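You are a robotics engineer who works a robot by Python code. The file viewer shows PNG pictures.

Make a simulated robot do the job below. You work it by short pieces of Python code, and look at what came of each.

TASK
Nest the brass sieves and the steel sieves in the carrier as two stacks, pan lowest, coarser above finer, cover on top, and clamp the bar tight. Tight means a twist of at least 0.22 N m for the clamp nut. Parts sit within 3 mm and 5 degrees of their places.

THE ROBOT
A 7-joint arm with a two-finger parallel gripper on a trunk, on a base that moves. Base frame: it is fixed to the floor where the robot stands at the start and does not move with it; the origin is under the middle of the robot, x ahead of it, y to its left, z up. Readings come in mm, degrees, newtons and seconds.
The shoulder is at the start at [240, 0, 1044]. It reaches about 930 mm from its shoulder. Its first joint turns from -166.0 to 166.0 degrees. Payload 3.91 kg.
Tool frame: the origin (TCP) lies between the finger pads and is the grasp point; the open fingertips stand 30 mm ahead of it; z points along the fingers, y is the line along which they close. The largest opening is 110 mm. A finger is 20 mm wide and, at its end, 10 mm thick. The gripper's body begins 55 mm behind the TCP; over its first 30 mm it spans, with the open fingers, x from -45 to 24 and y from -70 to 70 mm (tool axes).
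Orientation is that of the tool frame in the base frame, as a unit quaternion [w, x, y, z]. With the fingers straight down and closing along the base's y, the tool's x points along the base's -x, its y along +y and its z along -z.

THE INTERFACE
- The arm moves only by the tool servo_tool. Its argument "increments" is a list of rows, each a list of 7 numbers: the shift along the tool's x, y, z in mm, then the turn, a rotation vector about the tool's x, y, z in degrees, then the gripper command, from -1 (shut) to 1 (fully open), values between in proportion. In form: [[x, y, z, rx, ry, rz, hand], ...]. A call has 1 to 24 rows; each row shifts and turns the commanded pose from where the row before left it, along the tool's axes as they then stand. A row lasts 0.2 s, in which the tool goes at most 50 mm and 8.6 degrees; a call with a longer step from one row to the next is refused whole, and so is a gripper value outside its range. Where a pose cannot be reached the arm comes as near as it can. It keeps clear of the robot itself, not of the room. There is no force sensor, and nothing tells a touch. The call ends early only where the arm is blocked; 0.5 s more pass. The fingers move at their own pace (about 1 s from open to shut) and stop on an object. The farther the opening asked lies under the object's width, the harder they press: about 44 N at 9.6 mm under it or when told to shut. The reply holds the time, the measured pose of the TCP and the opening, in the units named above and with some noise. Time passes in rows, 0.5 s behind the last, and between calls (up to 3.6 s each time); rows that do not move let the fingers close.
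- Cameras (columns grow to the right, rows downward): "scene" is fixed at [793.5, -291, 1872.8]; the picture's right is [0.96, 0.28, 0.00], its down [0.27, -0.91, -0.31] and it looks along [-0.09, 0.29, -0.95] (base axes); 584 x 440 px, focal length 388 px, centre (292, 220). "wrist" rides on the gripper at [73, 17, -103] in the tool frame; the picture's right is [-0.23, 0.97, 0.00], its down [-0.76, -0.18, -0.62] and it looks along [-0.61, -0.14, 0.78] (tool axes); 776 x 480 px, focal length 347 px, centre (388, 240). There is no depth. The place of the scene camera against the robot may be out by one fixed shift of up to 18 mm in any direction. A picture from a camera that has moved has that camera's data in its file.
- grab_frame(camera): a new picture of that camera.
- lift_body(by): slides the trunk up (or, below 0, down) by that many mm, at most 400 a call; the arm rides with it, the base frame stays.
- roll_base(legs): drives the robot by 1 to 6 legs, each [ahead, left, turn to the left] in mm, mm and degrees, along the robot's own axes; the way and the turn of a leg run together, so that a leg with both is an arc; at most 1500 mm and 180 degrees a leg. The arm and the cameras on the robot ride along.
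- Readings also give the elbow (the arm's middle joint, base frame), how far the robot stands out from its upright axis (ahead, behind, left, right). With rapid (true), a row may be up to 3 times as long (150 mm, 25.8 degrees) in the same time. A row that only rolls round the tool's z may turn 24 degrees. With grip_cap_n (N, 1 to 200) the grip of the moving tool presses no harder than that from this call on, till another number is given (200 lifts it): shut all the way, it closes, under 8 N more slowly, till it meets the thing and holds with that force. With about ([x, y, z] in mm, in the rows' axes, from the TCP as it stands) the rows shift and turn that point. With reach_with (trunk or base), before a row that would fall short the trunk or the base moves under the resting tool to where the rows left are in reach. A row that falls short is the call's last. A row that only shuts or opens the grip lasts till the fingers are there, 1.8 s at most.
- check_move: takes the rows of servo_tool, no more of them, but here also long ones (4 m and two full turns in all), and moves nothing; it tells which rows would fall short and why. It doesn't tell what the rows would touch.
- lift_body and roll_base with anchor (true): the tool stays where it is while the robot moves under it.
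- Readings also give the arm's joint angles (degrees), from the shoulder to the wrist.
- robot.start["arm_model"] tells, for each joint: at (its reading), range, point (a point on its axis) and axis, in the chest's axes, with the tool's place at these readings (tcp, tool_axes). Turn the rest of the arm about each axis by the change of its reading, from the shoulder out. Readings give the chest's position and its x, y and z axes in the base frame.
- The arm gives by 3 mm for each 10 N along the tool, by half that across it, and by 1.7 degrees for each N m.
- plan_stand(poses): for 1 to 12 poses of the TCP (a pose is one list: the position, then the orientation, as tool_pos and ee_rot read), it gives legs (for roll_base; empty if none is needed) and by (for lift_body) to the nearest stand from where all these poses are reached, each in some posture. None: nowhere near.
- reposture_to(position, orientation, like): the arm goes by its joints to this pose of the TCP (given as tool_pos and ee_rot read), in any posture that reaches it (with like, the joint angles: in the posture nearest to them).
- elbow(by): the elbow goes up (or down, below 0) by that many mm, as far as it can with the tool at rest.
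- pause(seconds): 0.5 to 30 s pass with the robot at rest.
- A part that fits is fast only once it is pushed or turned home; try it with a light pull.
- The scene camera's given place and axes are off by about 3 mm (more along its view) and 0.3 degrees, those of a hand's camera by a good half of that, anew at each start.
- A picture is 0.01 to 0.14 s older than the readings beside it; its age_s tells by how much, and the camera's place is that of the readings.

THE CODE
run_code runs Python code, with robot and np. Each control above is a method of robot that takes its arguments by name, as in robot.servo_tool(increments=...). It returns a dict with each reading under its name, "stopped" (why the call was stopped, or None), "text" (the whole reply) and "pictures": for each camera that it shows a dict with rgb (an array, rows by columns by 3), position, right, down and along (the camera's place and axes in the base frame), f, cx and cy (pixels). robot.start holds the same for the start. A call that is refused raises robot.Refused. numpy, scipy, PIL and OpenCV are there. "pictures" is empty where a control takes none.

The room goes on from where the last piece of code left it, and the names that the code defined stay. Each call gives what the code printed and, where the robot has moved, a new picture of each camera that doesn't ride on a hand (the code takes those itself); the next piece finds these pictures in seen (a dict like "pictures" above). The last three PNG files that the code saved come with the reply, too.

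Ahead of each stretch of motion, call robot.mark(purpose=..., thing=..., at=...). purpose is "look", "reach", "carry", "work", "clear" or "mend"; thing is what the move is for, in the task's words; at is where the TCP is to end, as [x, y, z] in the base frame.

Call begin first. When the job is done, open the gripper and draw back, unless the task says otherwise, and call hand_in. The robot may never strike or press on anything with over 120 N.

Request:
begin()

```text
The code runs in /workdir/runs/start0.
t: 0.0
tool_pos: [449.9, 222.7, 1059.0]
ee_rot: [-0.001, 0.0, 1.0, 0.0]
width: 110.4
joint angles: [-109.7, 96.4, 53.4, 128.6, 60.2, 113.1, 152.8]
elbow: [146.6, 344.2, 1104.0]
trunk travel left (down, up): [-559.0, 123.0]
robot x, y, heading: [-1.9, 0.2, 0.0]
stands out: [498.0, 340.0, 417.0, 340.0]
chest position: [139.8, -0.5, 1045.0]
chest axes: [[1.0, 0.0, 0.0], [0.0, 1.0, 0.0], [0.0, 0.0, 1.0]]
at 0 s; pictures: scene
```

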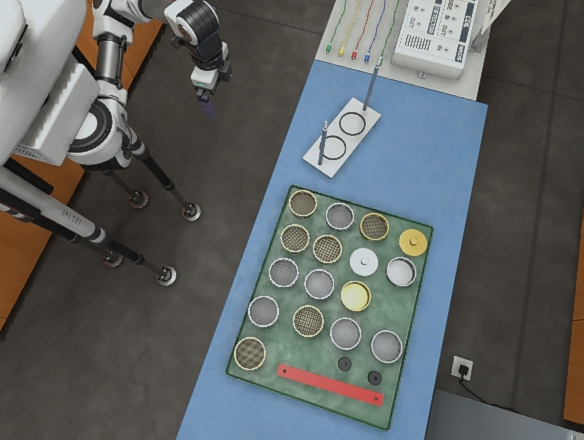

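```python
import json, numpy as np
from PIL import Image
s=robot.start
for k,v in s.items():
    if k=='pictures':
        for c,p in v.items():
            print(c,{kk:(vv if kk!='rgb' else vv.shape) for kk,vv in p.items()})
    else: print(k,v)
r=robot.grab_frame(camera='scene')
print(r.keys())
im=Image.fromarray(r['pictures']['scene']['rgb'])
im.crop((200,160,460,440)).resize((1300,1400),Image.LANCZOS).save('a.png')
im.crop((280,50,420,190)).resize((1120,1120),Image.LANCZOS).save('b.png')
r=robot.grab_frame(camera='wrist')
p=r['pictures']['wrist']
print({kk:(vv if kk!='rgb' else vv.shape) for kk,vv in p.items()})
Image.fromarray(p['rgb']).save('c.png')
```

```text
stopped None
text t: 0.0
tool_pos: [449.9, 222.7, 1059.0]
ee_rot: [-0.001, 0.0, 1.0, 0.0]
width: 110.4
joint angles: [-109.7, 96.4, 53.4, 128.6, 60.2, 113.1, 152.8]
elbow: [146.6, 344.2, 1104.0]
trunk travel left (down, up): [-559.0, 123.0]
robot x, y, heading: [-1.9, 0.2, 0.0]
stands out: [498.0, 340.0, 417.0, 340.0]
chest position: [139.8, -0.5, 1045.0]
chest axes: [[1.0, 0.0, 0.0], [0.0, 1.0, 0.0], [0.0, 0.0, 1.0]]
t 0.0
tool_pos [449.9, 222.7, 1059.0]
ee_rot [-0.001, 0.0, 1.0, 0.0]
width 110.4
joint angles [-109.7, 96.4, 53.4, 128.6, 60.2, 113.1, 152.8]
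elbow [146.6, 344.2, 1104.0]
trunk travel left (down, up) [-559.0, 123.0]
robot x, y, heading [-1.9, 0.2, 0.0]
stands out [498.0, 340.0, 417.0, 340.0]
chest position [139.8, -0.5, 1045.0]
chest axes [[1.0, 0.0, 0.0], [0.0, 1.0, 0.0], [0.0, 0.0, 1.0]]
scene {'position': array([ 793.5, -291. , 1872.8]), 'right': array([0.9591, 0.283 , 0.    ]), 'down': array([ 0.2694, -0.9127, -0.3073]), 'along': array([-0.087 ,  0.2947, -0.9516]), 'f': 388.2, 'cx': 292.0, 'cy': 220.0, 'age_s': 0.127, 'rgb': (440, 584, 3)}
wrist {'position': array([ 377.2,  238.4, 1160.8]), 'right': array([2.283e-01, 9.736e-01, 1.000e-04]), 'down': array([ 0.7611, -0.1785,  0.6236]), 'along': array([ 0.6071, -0.1423, -0.7818]), 'f': 346.6, 'cx': 388.0, 'cy': 240.0, 'age_s': 0.116, 'rgb': (480, 776, 3)}
arm_model {'at': [-109.72, 96.43, 53.41, 128.59, 60.2, 113.14, 152.76], 'range': [[-164.0, 164.0], [-66.0, 124.0], [-147.0, 147.0], [2.0, 147.0], [-164.0, 164.0], [-115.0, 115.0], [-172.0, 172.0]], 'point': [[100.0, 0.0, 100.0], [100.0, 0.0, 0.0], [63.8, 101.0, 12.1], [6.7, 344.1, 61.2], [108.8, 326.0, 122.6], [309.0, 223.0, 218.8], [309.0, 223.0, 148.8]], 'axis': [[0.0, 0.0, -1.0], [0.9413, 0.3374, 0.0], [-0.3353, 0.9354, 0.112], [0.5307, 0.2858, -0.7979], [0.8176, -0.4208, 0.3931], [0.4576, 0.8892, 0.0], [0.0001, 0.0, -1.0]], 'slides': [False, False, False, False, False, False, False], 'tcp': [309.0, 223.0, 13.8], 'tool_axes': [[-1.0, -0.0002, -0.0001], [-0.0002, 1.0, 0.0], [0.0001, 0.0, -1.0]]}
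dict_keys(['stopped', 'text', 'taken', 'pictures'])
{'position': array([ 377.2,  238.4, 1160.8]), 'right': array([2.283e-01, 9.736e-01, 1.000e-04]), 'down': array([ 0.7611, -0.1785,  0.6236]), 'along': array([ 0.6071, -0.1423, -0.7818]), 'f': 346.6, 'cx': 388.0, 'cy': 240.0, 'age_s': 0.116, 'rgb': (480, 776, 3)}
at 0 s; pictures: a.png, b.png, c.png
```

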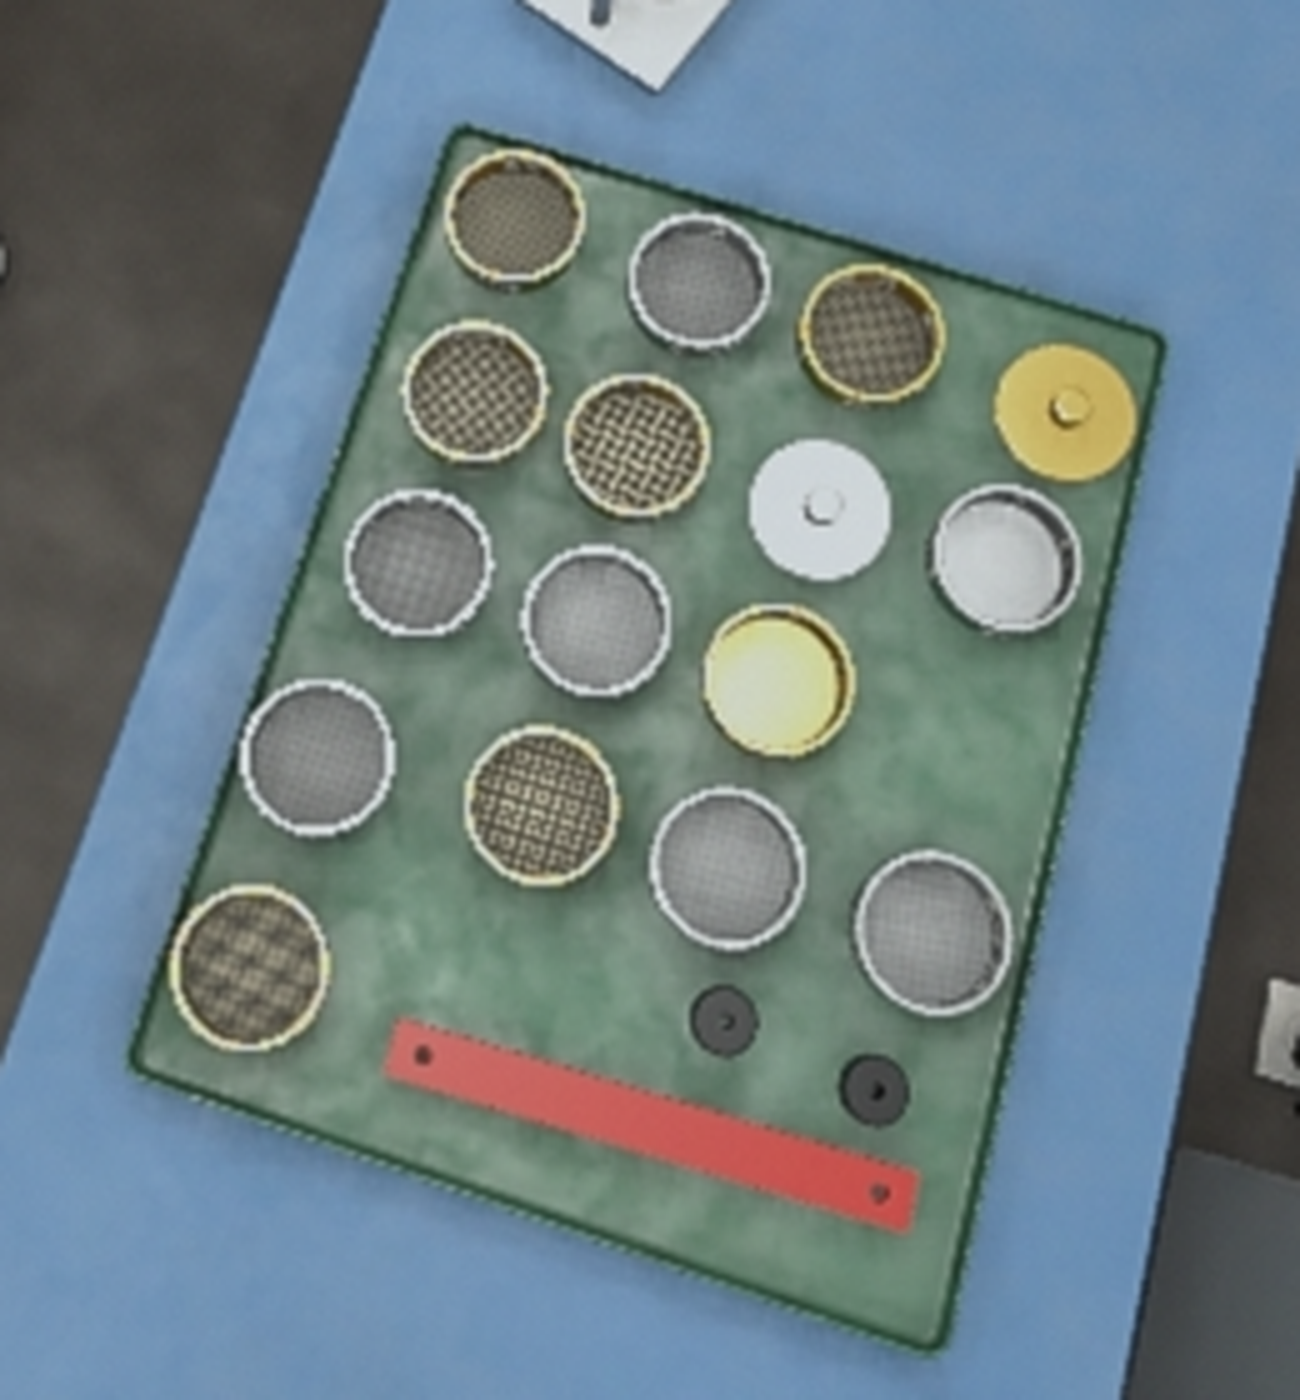

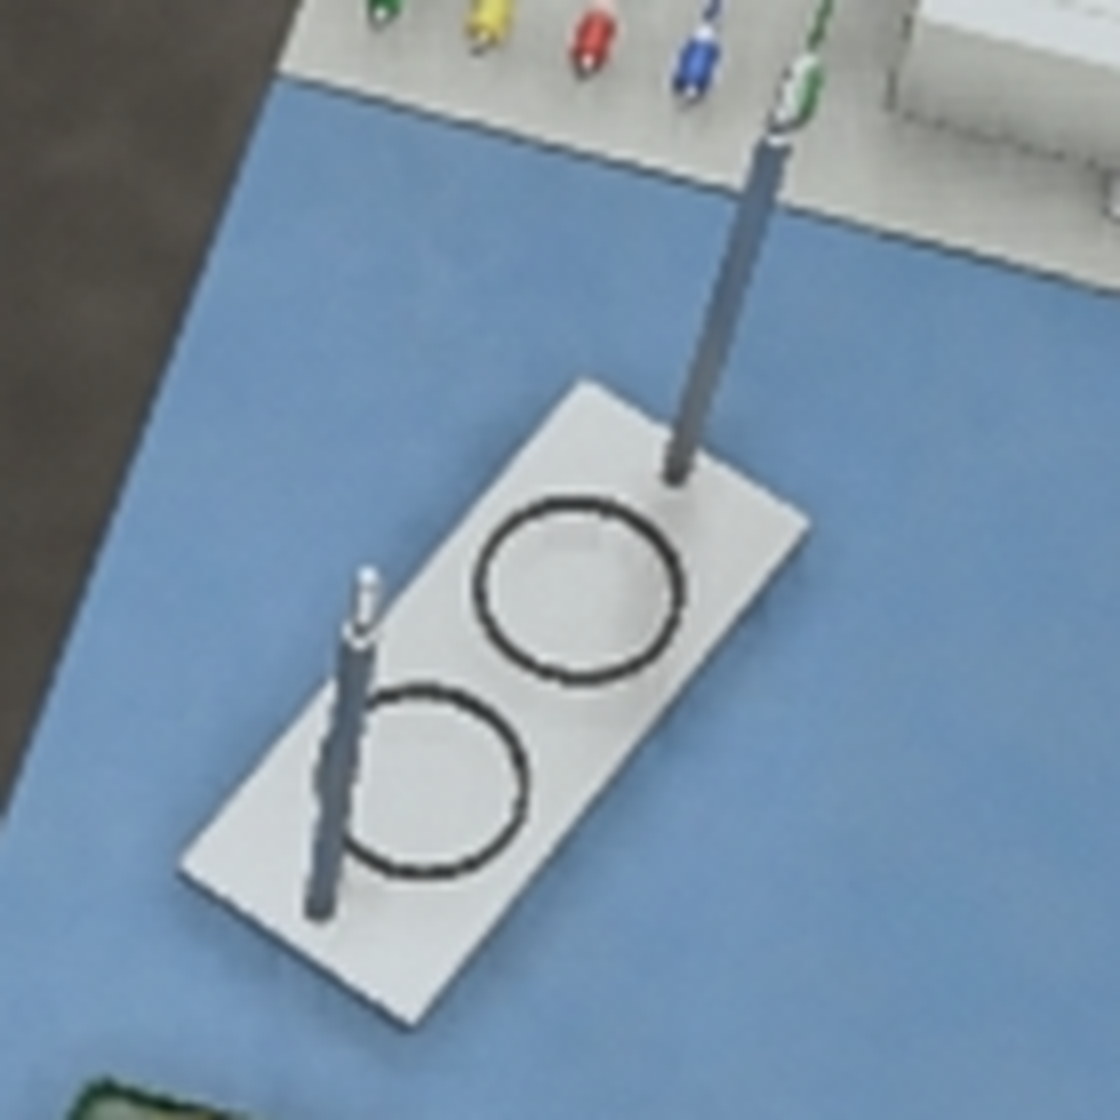

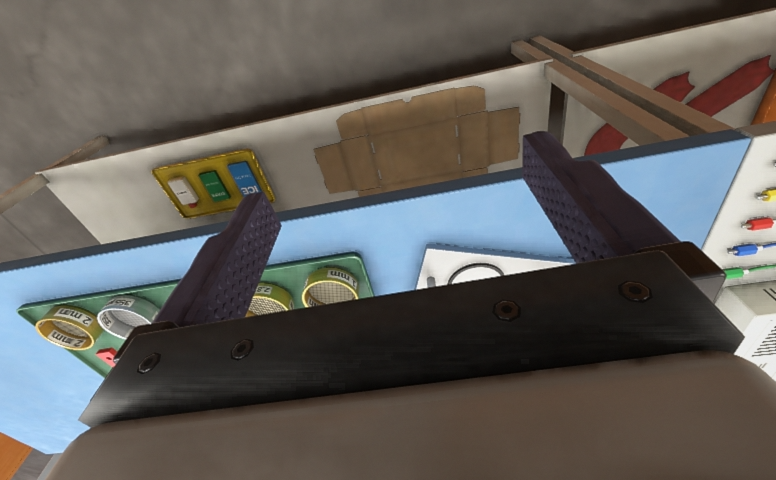

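```python
import cv2
from scipy.spatial.transform import Rotation as Rot
def grab(cam,n=1):
    ps=[robot.grab_frame(camera=cam)['pictures'][cam] for _ in range(n)]
    p=dict(ps[-1]); p['rgb']=np.mean([q['rgb'].astype(np.float32) for q in ps],0)
    for k in ['position','right','down','along']:
        p[k]=np.mean([q[k] for q in ps],0)
    return p
def ray(p,u,v):
    d=p['along']+p['right']*(u-p['cx'])/p['f']+p['down']*(v-p['cy'])/p['f']
    return d/np.linalg.norm(d)
def onz(p,u,v,z):
    d=ray(p,u,v); return p['position']+d*(z-p['position'][2])/d[2]
def proj(p,X):
    X=np.asarray(X,float)-p['position']
    z=X@p['along']
    return np.stack([p['cx']+p['f']*(X@p['right'])/z,p['cy']+p['f']*(X@p['down'])/z],-1)
def tri(obs):
    A=np.zeros((3,3));b=np.zeros(3)
    for p,u,v in obs:
        d=ray(p,u,v);M=np.eye(3)-np.outer(d,d);A+=M;b+=M@p['position']
    X=np.linalg.solve(A,b)
    return X,[np.round(proj(p,X)-[u,v],1) for p,u,v in obs]
def crop(p,box,k,name,rot=False):
    im=Image.fromarray(np.clip(p['rgb'],0,255).astype(np.uint8)).crop(box)
    im=im.resize((int(im.width*k),int(im.height*k)),Image.BICUBIC)
    if rot: im=im.rotate(180)
    im.save(name)
S0=grab('scene',8); W0=grab('wrist',8)
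crop(W0,(0,230,200,380),7,'a.png')
crop(W0,(230,220,580,330),4,'b.png')
crop(S0,(0,0,584,440),2.5,'c.png')
```

```text
at 0 s; pictures: a.png, b.png, c.png
```

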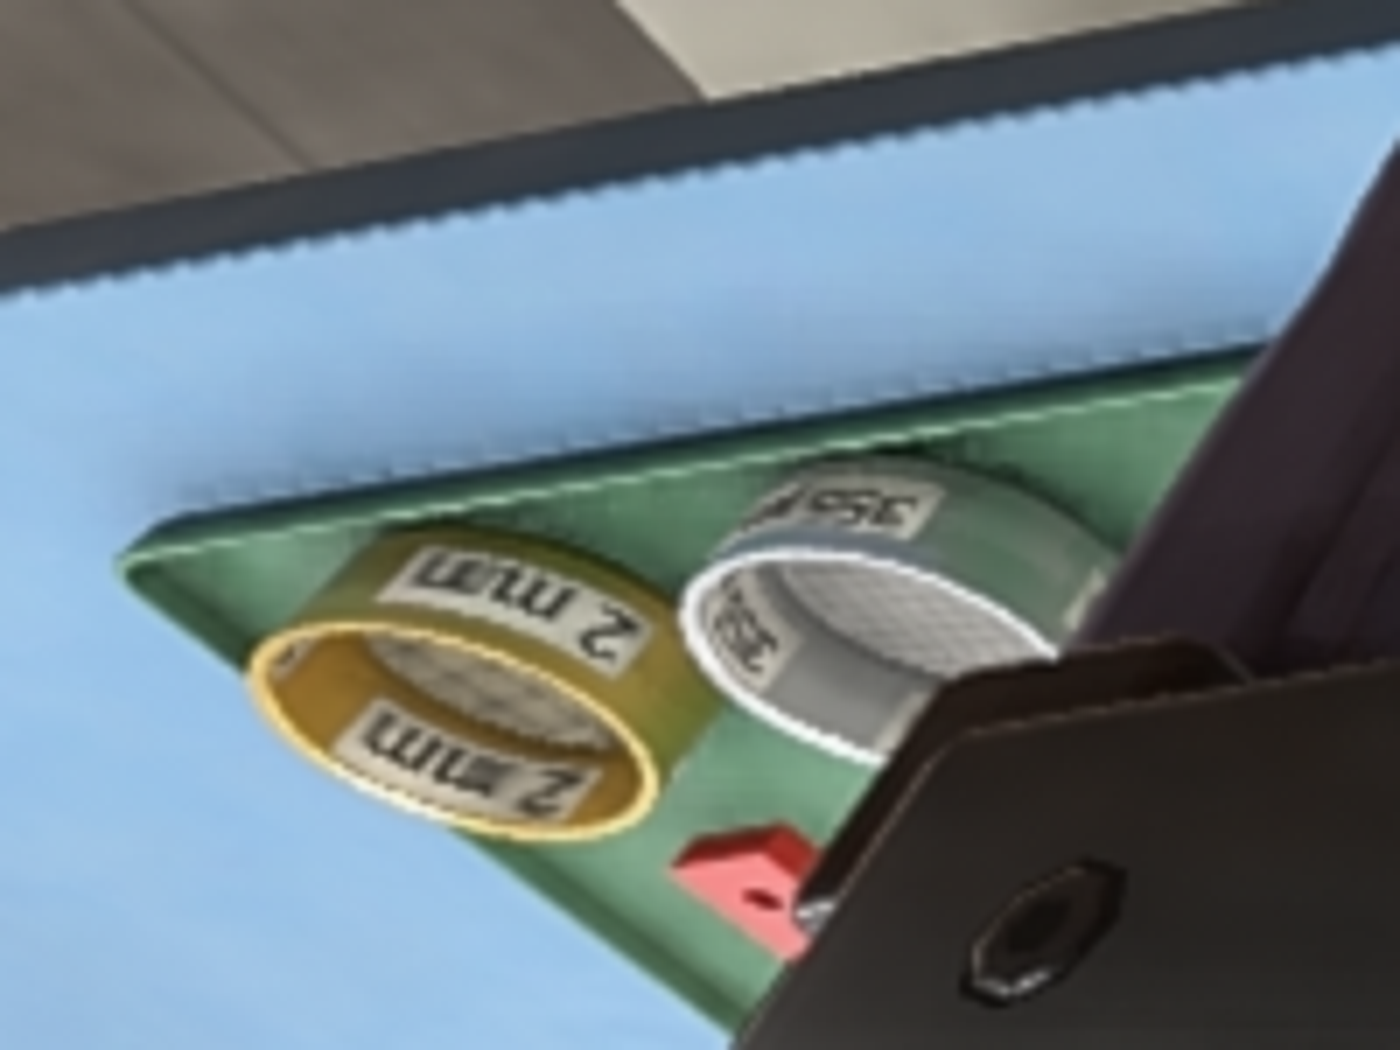

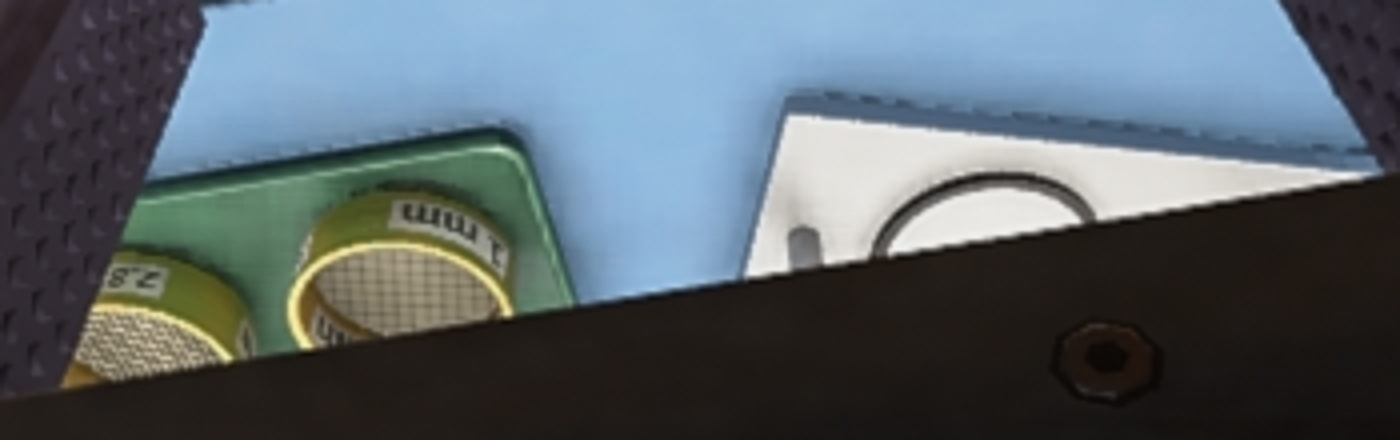

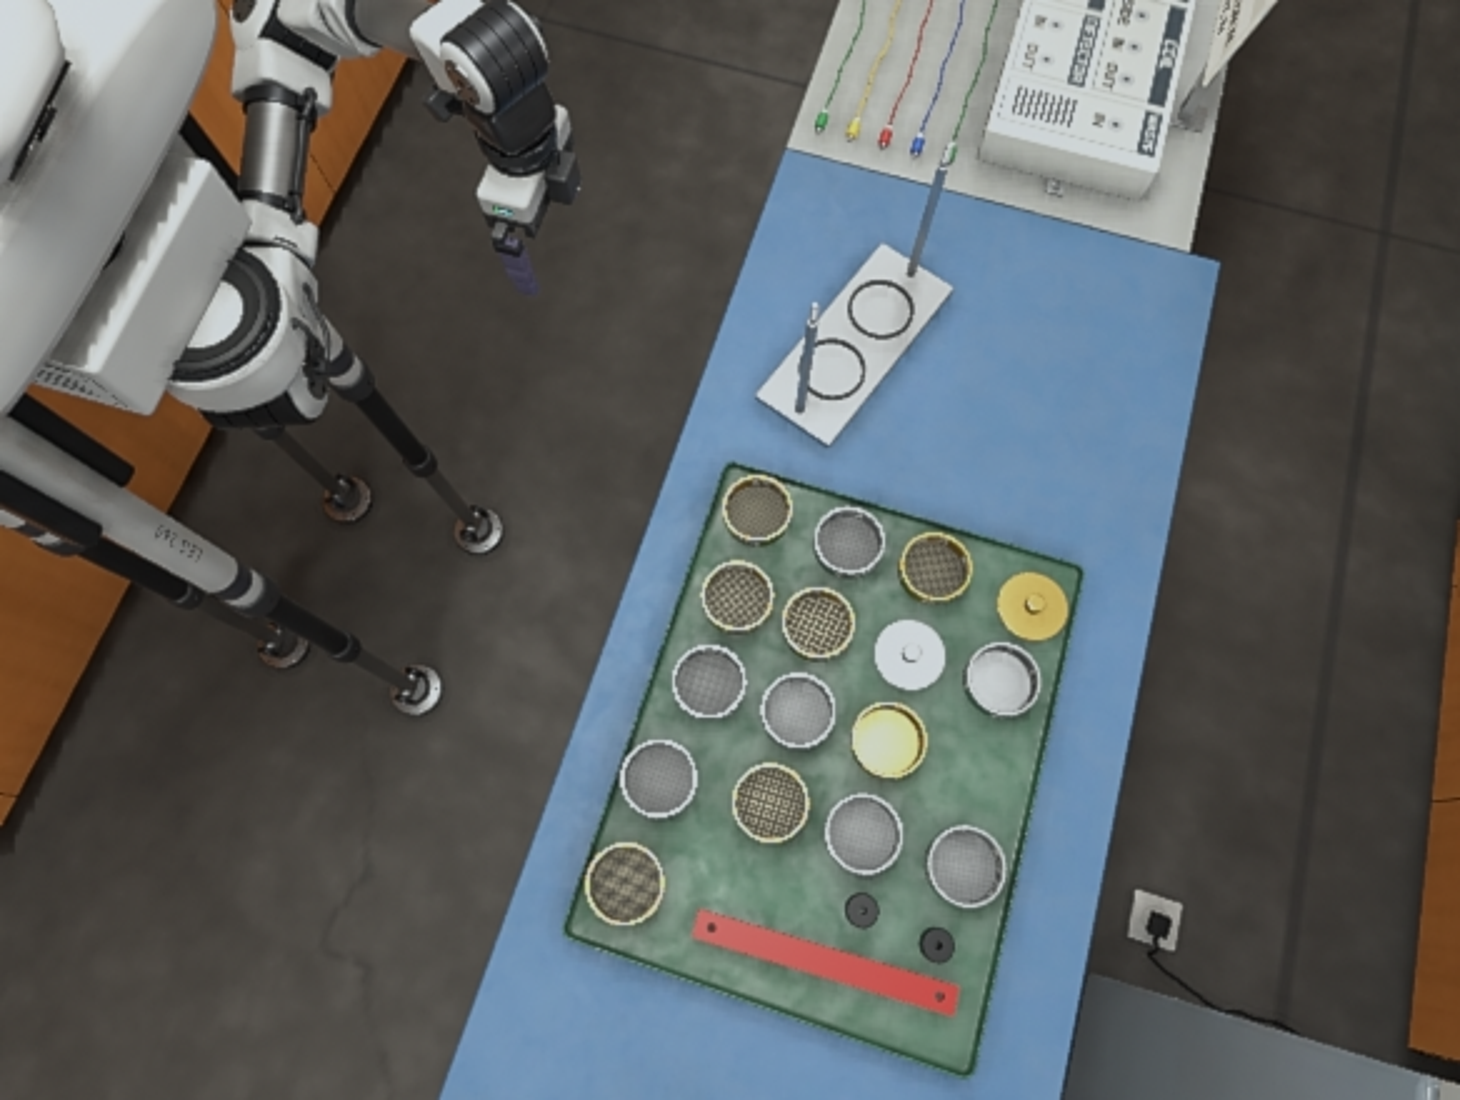

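```python
np.set_printoptions(precision=1,suppress=True,linewidth=150)
for nm,w,s_ in [('traycorner',(17.1,310.7),(226.3,373)),('2mm',(65,334.6),(250,353.6)),('1mm',(330.5,296),(303,203.4)),('carr',(426.2,248.3),(302.5,158.1)),('barhole',(109,358.3),(284.6,371)),('rodbase',(430.7,278),(320,164.3))]:
    print(nm,tri([(W0,w[0]-.5,w[1]-.5),(S0,s_[0]-.5,s_[1]-.5)]))
```

```text
traycorner (array([ 649.6, -402.1,  816.5]), [array([1.2, 0.3]), array([-0.6,  0.1])])
2mm (array([ 694.7, -339.9,  838. ]), [array([1.1, 0.3]), array([-0.6,  0.2])])
1mm (array([709.9,  83. , 836.5]), [array([3.3, 1.7]), array([-1.5,  1.1])])
carr (array([668. , 225.4, 822.3]), [array([4.3, 2. ]), array([-1.4,  1.5])])
barhole (array([ 789.8, -356.2,  817.1]), [array([1.3, 0.4]), array([-0.8,  0.3])])
rodbase (array([723.9, 222.2, 819.9]), [array([3.6, 1.7]), array([-1.2,  1.4])])
at 0 s; pictures: none, as the robot has not moved
```

```python
A=lambda x,y:(200+x/5-.5,160+y/5-.5)
B=lambda x,y:(280+x/8-.5,50+y/8-.5)
px={'b1':A(515,217),'s1':A(699,281),'b2':A(872,333),'bcov':A(1066,412),'b3':A(476,391),'b4':A(637,446),'scov':A(820,509),'span':A(1007,558),
's2':A(419,562),'s3':A(596,620),'bpan':A(779,680),'s4':A(318,757),'b5':A(542,805),'s5':A(728,868),'s6':A(934,932),'b6':A(250,967),'nut1':A(724,1020),'nut2':A(874,1090),'h1':A(423,1055),'h2':A(880,1193)}
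P0={}
for k,(u,v) in px.items():
    z=837 if k[0] in 'bs' and 'cov' not in k else 818
    P0[k]=onz(S0,u,v,z); print(k,P0[k])
print('dia',np.linalg.norm(onz(S0,*A(464,805),837)-onz(S0,*A(621,805),837)))
print('nut dia',np.linalg.norm(onz(S0,*A(690,1020),822)-onz(S0,*A(759,1020),822)))
for n,q in dict(c1=B(425,782),c2=B(580,590),r1=B(320,912),r2=B(676,478),k1=B(180,865),k2=B(412,1025),k3=B(810,522),k4=B(585,378)).items():
    print(n,onz(S0,*q,821))
for base,tops in [(B(320,912),[B(357,635),B(368,575)]),(B(676,478),[B(775,140),B(797,65)])]:
    b=onz(S0,*base,821)
    for t in tops:
        zs=np.arange(850,1200.)
        e=[np.linalg.norm(proj(S0,[b[0],b[1],z])-t) for z in zs]
        print(zs[np.argmin(e)],min(e))
for q in [(315,60),(487,104),(176,440),(425,440)]: print(onz(S0,*q,806))
for q in [A(460,125),A(1165,335),A(940,1352),A(130,1068)]: print(onz(S0,*q,817))
for q in [A(398,1018),A(385,1076),A(910,1234),A(920,1170)]: print(onz(S0,*q,817))
```

```text
b1 [713.   87.2 837. ]
s1 [822.9  79.6 837. ]
b2 [923.   77.3 837. ]
bcov [1040.    69.6  818. ]
b3 [720.5 -17.4 837. ]
b4 [813.9 -22.4 837. ]
scov [920.3 -23.4 818. ]
span [1020.6  -25.9  837. ]
s2 [ 717.9 -117.4  837. ]
s3 [ 817.3 -120.5  837. ]
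bpan [ 918.2 -123.7  837. ]
s4 [ 697.  -230.4  837. ]
b5 [ 815.6 -220.7  837. ]
s5 [ 915.6 -223.8  837. ]
s6 [1023.4 -224.6  837. ]
b6 [ 695.7 -338.8  837. ]
nut1 [ 933.9 -295.5  818. ]
nut2 [1014.6 -306.3  818. ]
h1 [ 791.5 -354.9  818. ]
h2 [1028. -352.  818.]
dia 81.24887303923308
nut dia 35.06761563184998
c1 [749.8 291.8 821. ]
c2 [786.4 389.2 821. ]
r1 [725.9 228.1 821. ]
r2 [810.6 448.7 821. ]
k1 [670.4 232.  821. ]
k2 [770.5 193.3 821. ]
k3 [865.2 444.1 821. ]
k4 [765.5 483.2 821. ]
1016.0 0.5883643716018276
1050.0 0.34111414229852144
1015.0 0.46835167512528336
1050.0 0.5632188620887955
[610.9 598.2 806. ]
[1183.4  589.4  806. ]
[ 584.1 -582.   806. ]
[1167.1 -410.   806. ]
[664.5 140.9 817. ]
[1085.5  130.4  817. ]
[1071.8 -413.   817. ]
[ 650.7 -402.9  817. ]
[ 774.1 -341.7  817. ]
[ 775.9 -370.   817. ]
[1046.5 -366.   817. ]
[1045.1 -336.1  817. ]
at 0 s; pictures: none, as the robot has not moved
```

```python
from PIL import ImageDraw
def q2R(q): return Rot.from_quat([q[1],q[2],q[3],q[0]]).as_matrix()
def R2q(R):
    q=Rot.from_matrix(R).as_quat(); return [float(q[3]),float(q[0]),float(q[1]),float(q[2])]
def overlay(p,box,k,name,lines=(),pts=()):
    im=Image.fromarray(np.clip(p['rgb'],0,255).astype(np.uint8)).crop(box)
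    im=im.resize((int(im.width*k),int(im.height*k)),Image.BICUBIC)
    d=ImageDraw.Draw(im)
    T=lambda X:((proj(p,X)+.5-np.array(box[:2]))*k)
    for L,c in lines:
        d.line([tuple(x) for x in T(np.array(L))],fill=c,width=1)
    for X,c in pts:
        x,y=T(X); d.ellipse([x-3,y-3,x+3,y+3],outline=c)
    im.save(name)
R=q2R(robot.start['ee_rot']);t=np.array(robot.start['tool_pos'])
L=[]
for z in [-55,-85]:
    L.append(([t+R@np.array([x,y,z]) for x,y in [(-45,-70),(-45,70),(24,70),(24,-70),(-45,-70)]],'red'))
for z in [-135,-205]:
    L.append(([t+R@np.array([60*np.cos(a),60*np.sin(a),z]) for a in np.linspace(0,2*np.pi,40)],'cyan'))
G=dict(S0);G['rgb']=255*(S0['rgb']/255)**0.6
overlay(G,(140,0,260,130),9,'a.png',L,[(t,'yellow'),(t+R@np.array([73,17,-103]),'lime'),(t+R@np.array([0,-60,30]),'yellow'),(t+R@np.array([0,60,30]),'yellow')])
overlay(G,(140,0,260,130),9,'b.png')
```

```text
at 0 s; pictures: a.png, b.png
```

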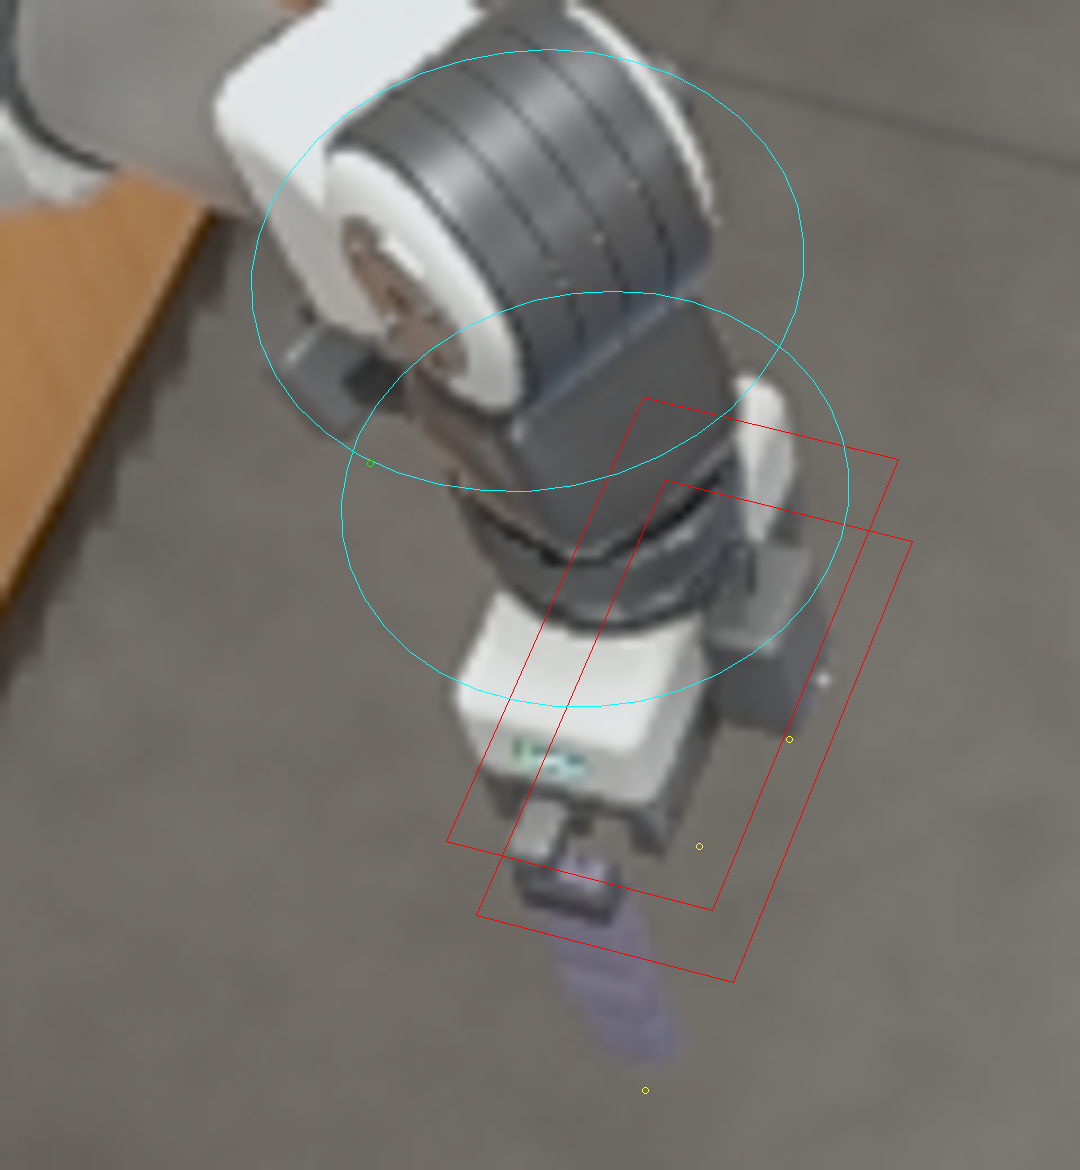

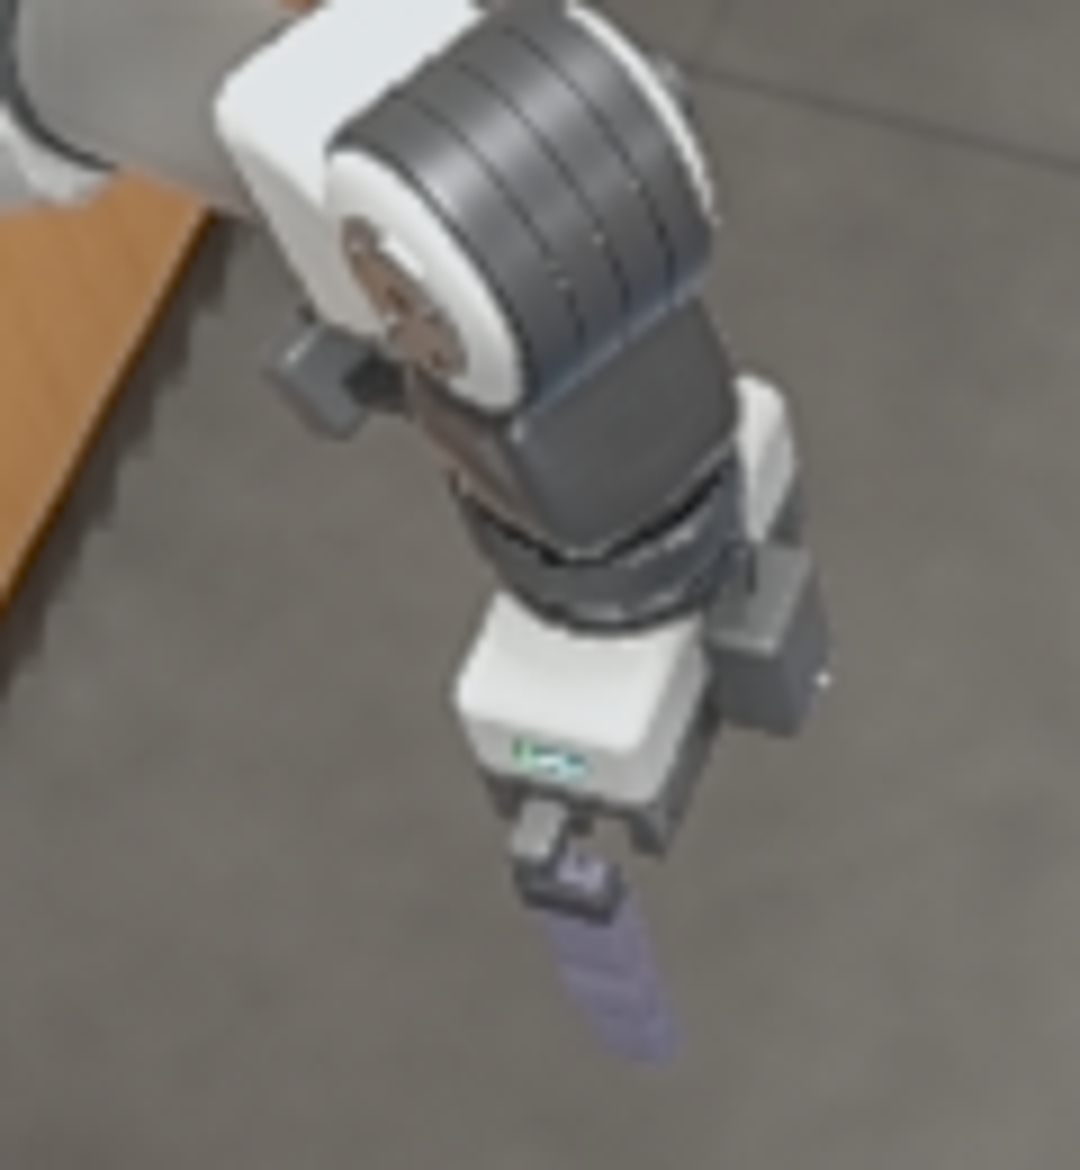

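```python
for q in [(415,690),(478,530),(346,498),(283,647)]: print('foot',onz(S0,q[0]/2.5,q[1]/2.5,20))
for q in [(513,52),(535,38),(105,140),(100,137)]: print('leg',onz(W0,*q,0))
for z in [100,200,300]:
    print(z,[onz(W0,*q,z) for q in [(548,62),(50,180),(300,118)]])
print([onz(W0,*q,806) for q in [(0,271),(400,194),(750,137)]])
def Rz(psi):
    a=np.radians(psi); x=np.array([np.cos(a),np.sin(a),0]); z=np.array([0,0,-1.]); return np.stack([x,np.cross(z,x),z],1)
poses=[list(p)+R2q(Rz(a)) for p,a in [((1040,70,850),45),((1015,-306,842),45),((1023,-225,847),45),((696,-339,847),45),((713,87,847),45),((720,-17,847),45),((750,292,860),30),((786,389,860),30),((786,389,1110),30),((811,449,1100),30),((726,228,1100),30),((910,-353,842),0)]]
print(robot.plan_stand(poses=[[float(x) for x in p] for p in poses]))
```

```text
foot [ 124.8 -158.6   20. ]
foot [124.  179.5  20. ]
foot [-159.4  167.9   20. ]
foot [-153.  -153.1   20. ]
leg [663.9 555.2   0. ]
leg [641.1 618.2  -0. ]
leg [ 619.9 -830.6    0. ]
leg [ 606.7 -839.6    0. ]
100 [array([686.8, 622.3, 100. ]), array([  678.5, -1026.2,   100. ]), array([ 675.1, -107.7,  100. ])]
200 [array([657.6, 586.1, 200. ]), array([ 650.1, -907. ,  200. ]), array([647.1, -75. , 200. ])]
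300 [array([628.4, 549.9, 300. ]), array([ 621.7, -787.8,  300. ]), array([619. , -42.4, 300. ])]
[array([ 582.2, -371.5,  806. ]), array([588.1, 203.6, 806. ]), array([604.4, 578.7, 806. ])]
{'stopped': None, 'text': 'legs: [[225.0, -75.0, 0.0]]\nby: 100.0', 'legs': [[225.0, -75.0, 0.0]], 'by': 100.0, 'pictures': {}}
at 0 s; pictures: scene
```

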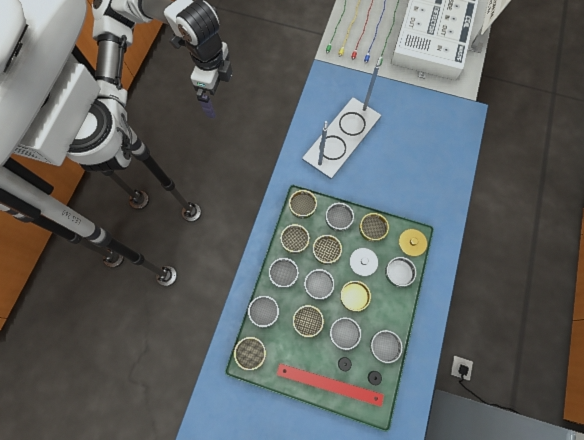

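```python
from scipy.optimize import least_squares
AM=robot.start['arm_model']
q0=np.array(AM['at']);AP=np.array(AM['point']);AA=np.array(AM['axis']);RG=np.array(AM['range'])
def fk(q,chest):
    Rm=np.eye(3);tt=np.zeros(3);pts=[];axs=[]
    for i in range(7):
        a=AA[i]/np.linalg.norm(AA[i]);Ri=Rot.from_rotvec(a*np.radians(q[i]-q0[i])).as_matrix()
        pts.append(Rm@AP[i]+tt+chest);axs.append(Rm@a)
        tt=Rm@(AP[i]-Ri@AP[i])+tt;Rm=Rm@Ri
    return Rm@np.array(AM['tcp'])+tt+chest,Rm@np.array(AM['tool_axes']).T,np.array(pts),np.array(axs)
def ik(p,R,chest,qi,w=0.02):
    def f(q):
        t,Rt,_,_=fk(q,chest)
        return np.r_[t-p,np.degrees(Rot.from_matrix(Rt@R.T).as_rotvec())*5,w*(q-qi)]
    s=least_squares(f,np.clip(qi,RG[:,0]+3.1,RG[:,1]-3.1),bounds=(RG[:,0]+3,RG[:,1]-3))
    return s.x,np.linalg.norm(s.fun[:6])
for bx,by_ in [(210,-40)]:
    ch=np.array([140+bx,by_,1145.])
    qi=np.array([-60,60,50,100,40,80,-30.])
    for p,a in [((1040,70,850),45),((1015,-306,842),45),((1023,-225,847),45),((696,-339,847),45),((713,87,847),45),((720,-17,847),45),((750,292,860),30),((786,389,860),30),((786,389,1110),30),((811,449,1100),30),((726,228,1100),30),((910,-353,842),0)]:
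        q,e=ik(np.array(p,float),Rz(a),ch,qi); print(p,q,round(e,2),fk(q,ch)[2][3])
```

```text
(1040, 70, 850) [-49.6  80.4  91.7  77.2  99.   86.3 -73. ] 0.01 [ 706.6  207.5 1084.1]
(1015, -306, 842) [ -10.    79.5   90.6   69.4   99.6   85.8 -104.8] 0.01 [ 804.7  -13.4 1079.2]
(1023, -225, 847) [ -20.9   79.    90.3   76.5  100.6   87.2 -100.9] 0.01 [ 792.8   53.  1076.3]
(696, -339, 847) [ -14.9   59.    89.5  124.4  116.1  107.3 -150.3] 0.02 [757.5   5.4 959.9]
(713, 87, 847) [-99.9  74.3 103.6 141.1 110.3  93.9 -87.4] 0.02 [ 424.7  305.2 1039.8]
(720, -17, 847) [ -82.2   69.3  103.9  144.   113.    98.9 -107.6] 2.6 [ 529.4  286.  1009.8]
(750, 292, 860) [-105.4   81.1   96.3  113.3  100.7   87.8  -38.6] 0.01 [ 389.3  311.6 1085.4]
(786, 389, 860) [-98.4  82.5  94.4  92.1  97.7  86.  -24.2] 0.01 [ 432.6  317.9 1095.2]
(786, 389, 1110) [-95.5  97.7  72.9  87.   82.8 107.3 -23.8] 0.0 [ 449.4  317.  1203.6]
(811, 449, 1100) [-89.4  99.8  78.3  70.6  84.4 104.2 -12.9] 0.01 [ 488.4  313.1 1213.4]
(726, 228, 1100) [-102.    90.3   63.9  120.9   75.7  112.   -51.7] 0.0 [ 406.2  318.7 1162.1]
(910, -353, 842) [-10.9  77.5  91.6  88.5 102.4  88.2 -78. ] 0.01 [ 801.6   -8.4 1066.2]
at 0 s; pictures: none, as the robot has not moved
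```

```python
robot.mark(purpose='reach',thing='brass pan',at=[918,-124,847])
r=robot.lift_body(by=110); print(r['stopped'])
r=robot.roll_base(legs=[[175,-40,0]]); print(r['text'])
W1=grab('wrist',6); S1=grab('scene',4); R1=r
crop(W1,(0,0,776,480),2,'a.png',rot=True)
```

```text
None
t: 3.8
tool_pos: [622.1, 181.8, 1167.1]
ee_rot: [-0.001, 0.001, 1.0, 0.0]
width: 110.4
joint angles: [-109.7, 96.2, 53.5, 128.8, 60.4, 113.1, 152.7]
elbow: [320.1, 303.0, 1217.3]
trunk travel left (down, up): [-671.0, 12.0]
robot x, y, heading: [170.5, -42.4, 0.0]
stands out: [499.0, 340.0, 417.0, 340.0]
chest position: [313.8, -40.0, 1155.0]
chest axes: [[1.0, -0.0024, -0.0004], [0.0024, 1.0, 0.0001], [0.0004, -0.0001, 1.0]]
at 4 s; pictures: scene, a.png
```

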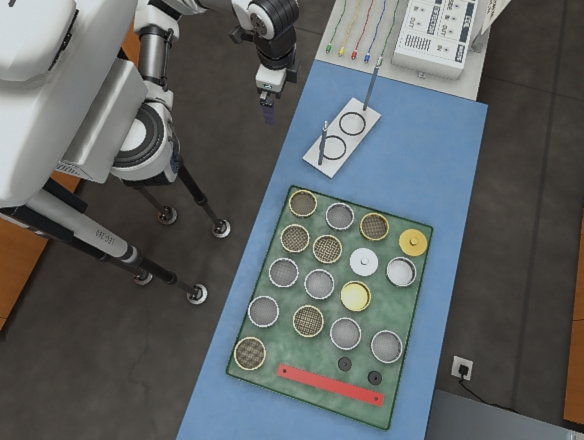

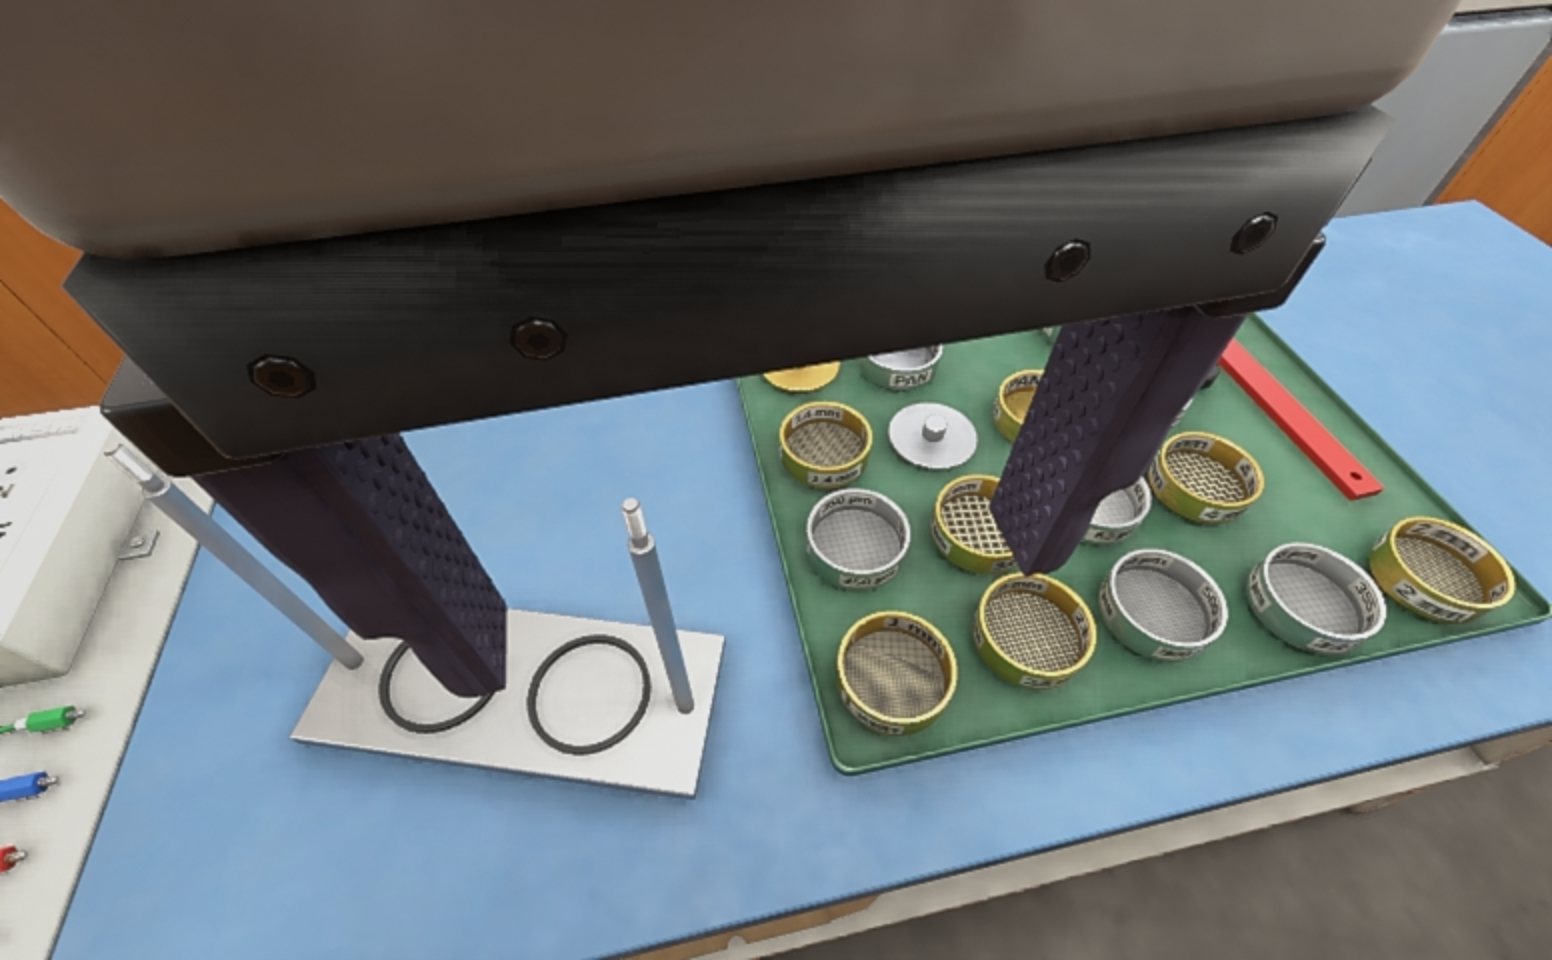

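```python
def rbox(x0,y0,x1,y1): # box in the 2x rotated view -> original px
    return (776-x1//2,480-y1//2,776-x0//2,480-y0//2)
crop(W1,rbox(760,320,1180,750),7,'a.png',rot=True)
crop(W1,rbox(1080,400,1552,690),6,'b.png',rot=True)
crop(W1,rbox(80,420,760,820),4.5,'c.png',rot=True)
```

```text
at 4 s; pictures: a.png, b.png, c.png
```

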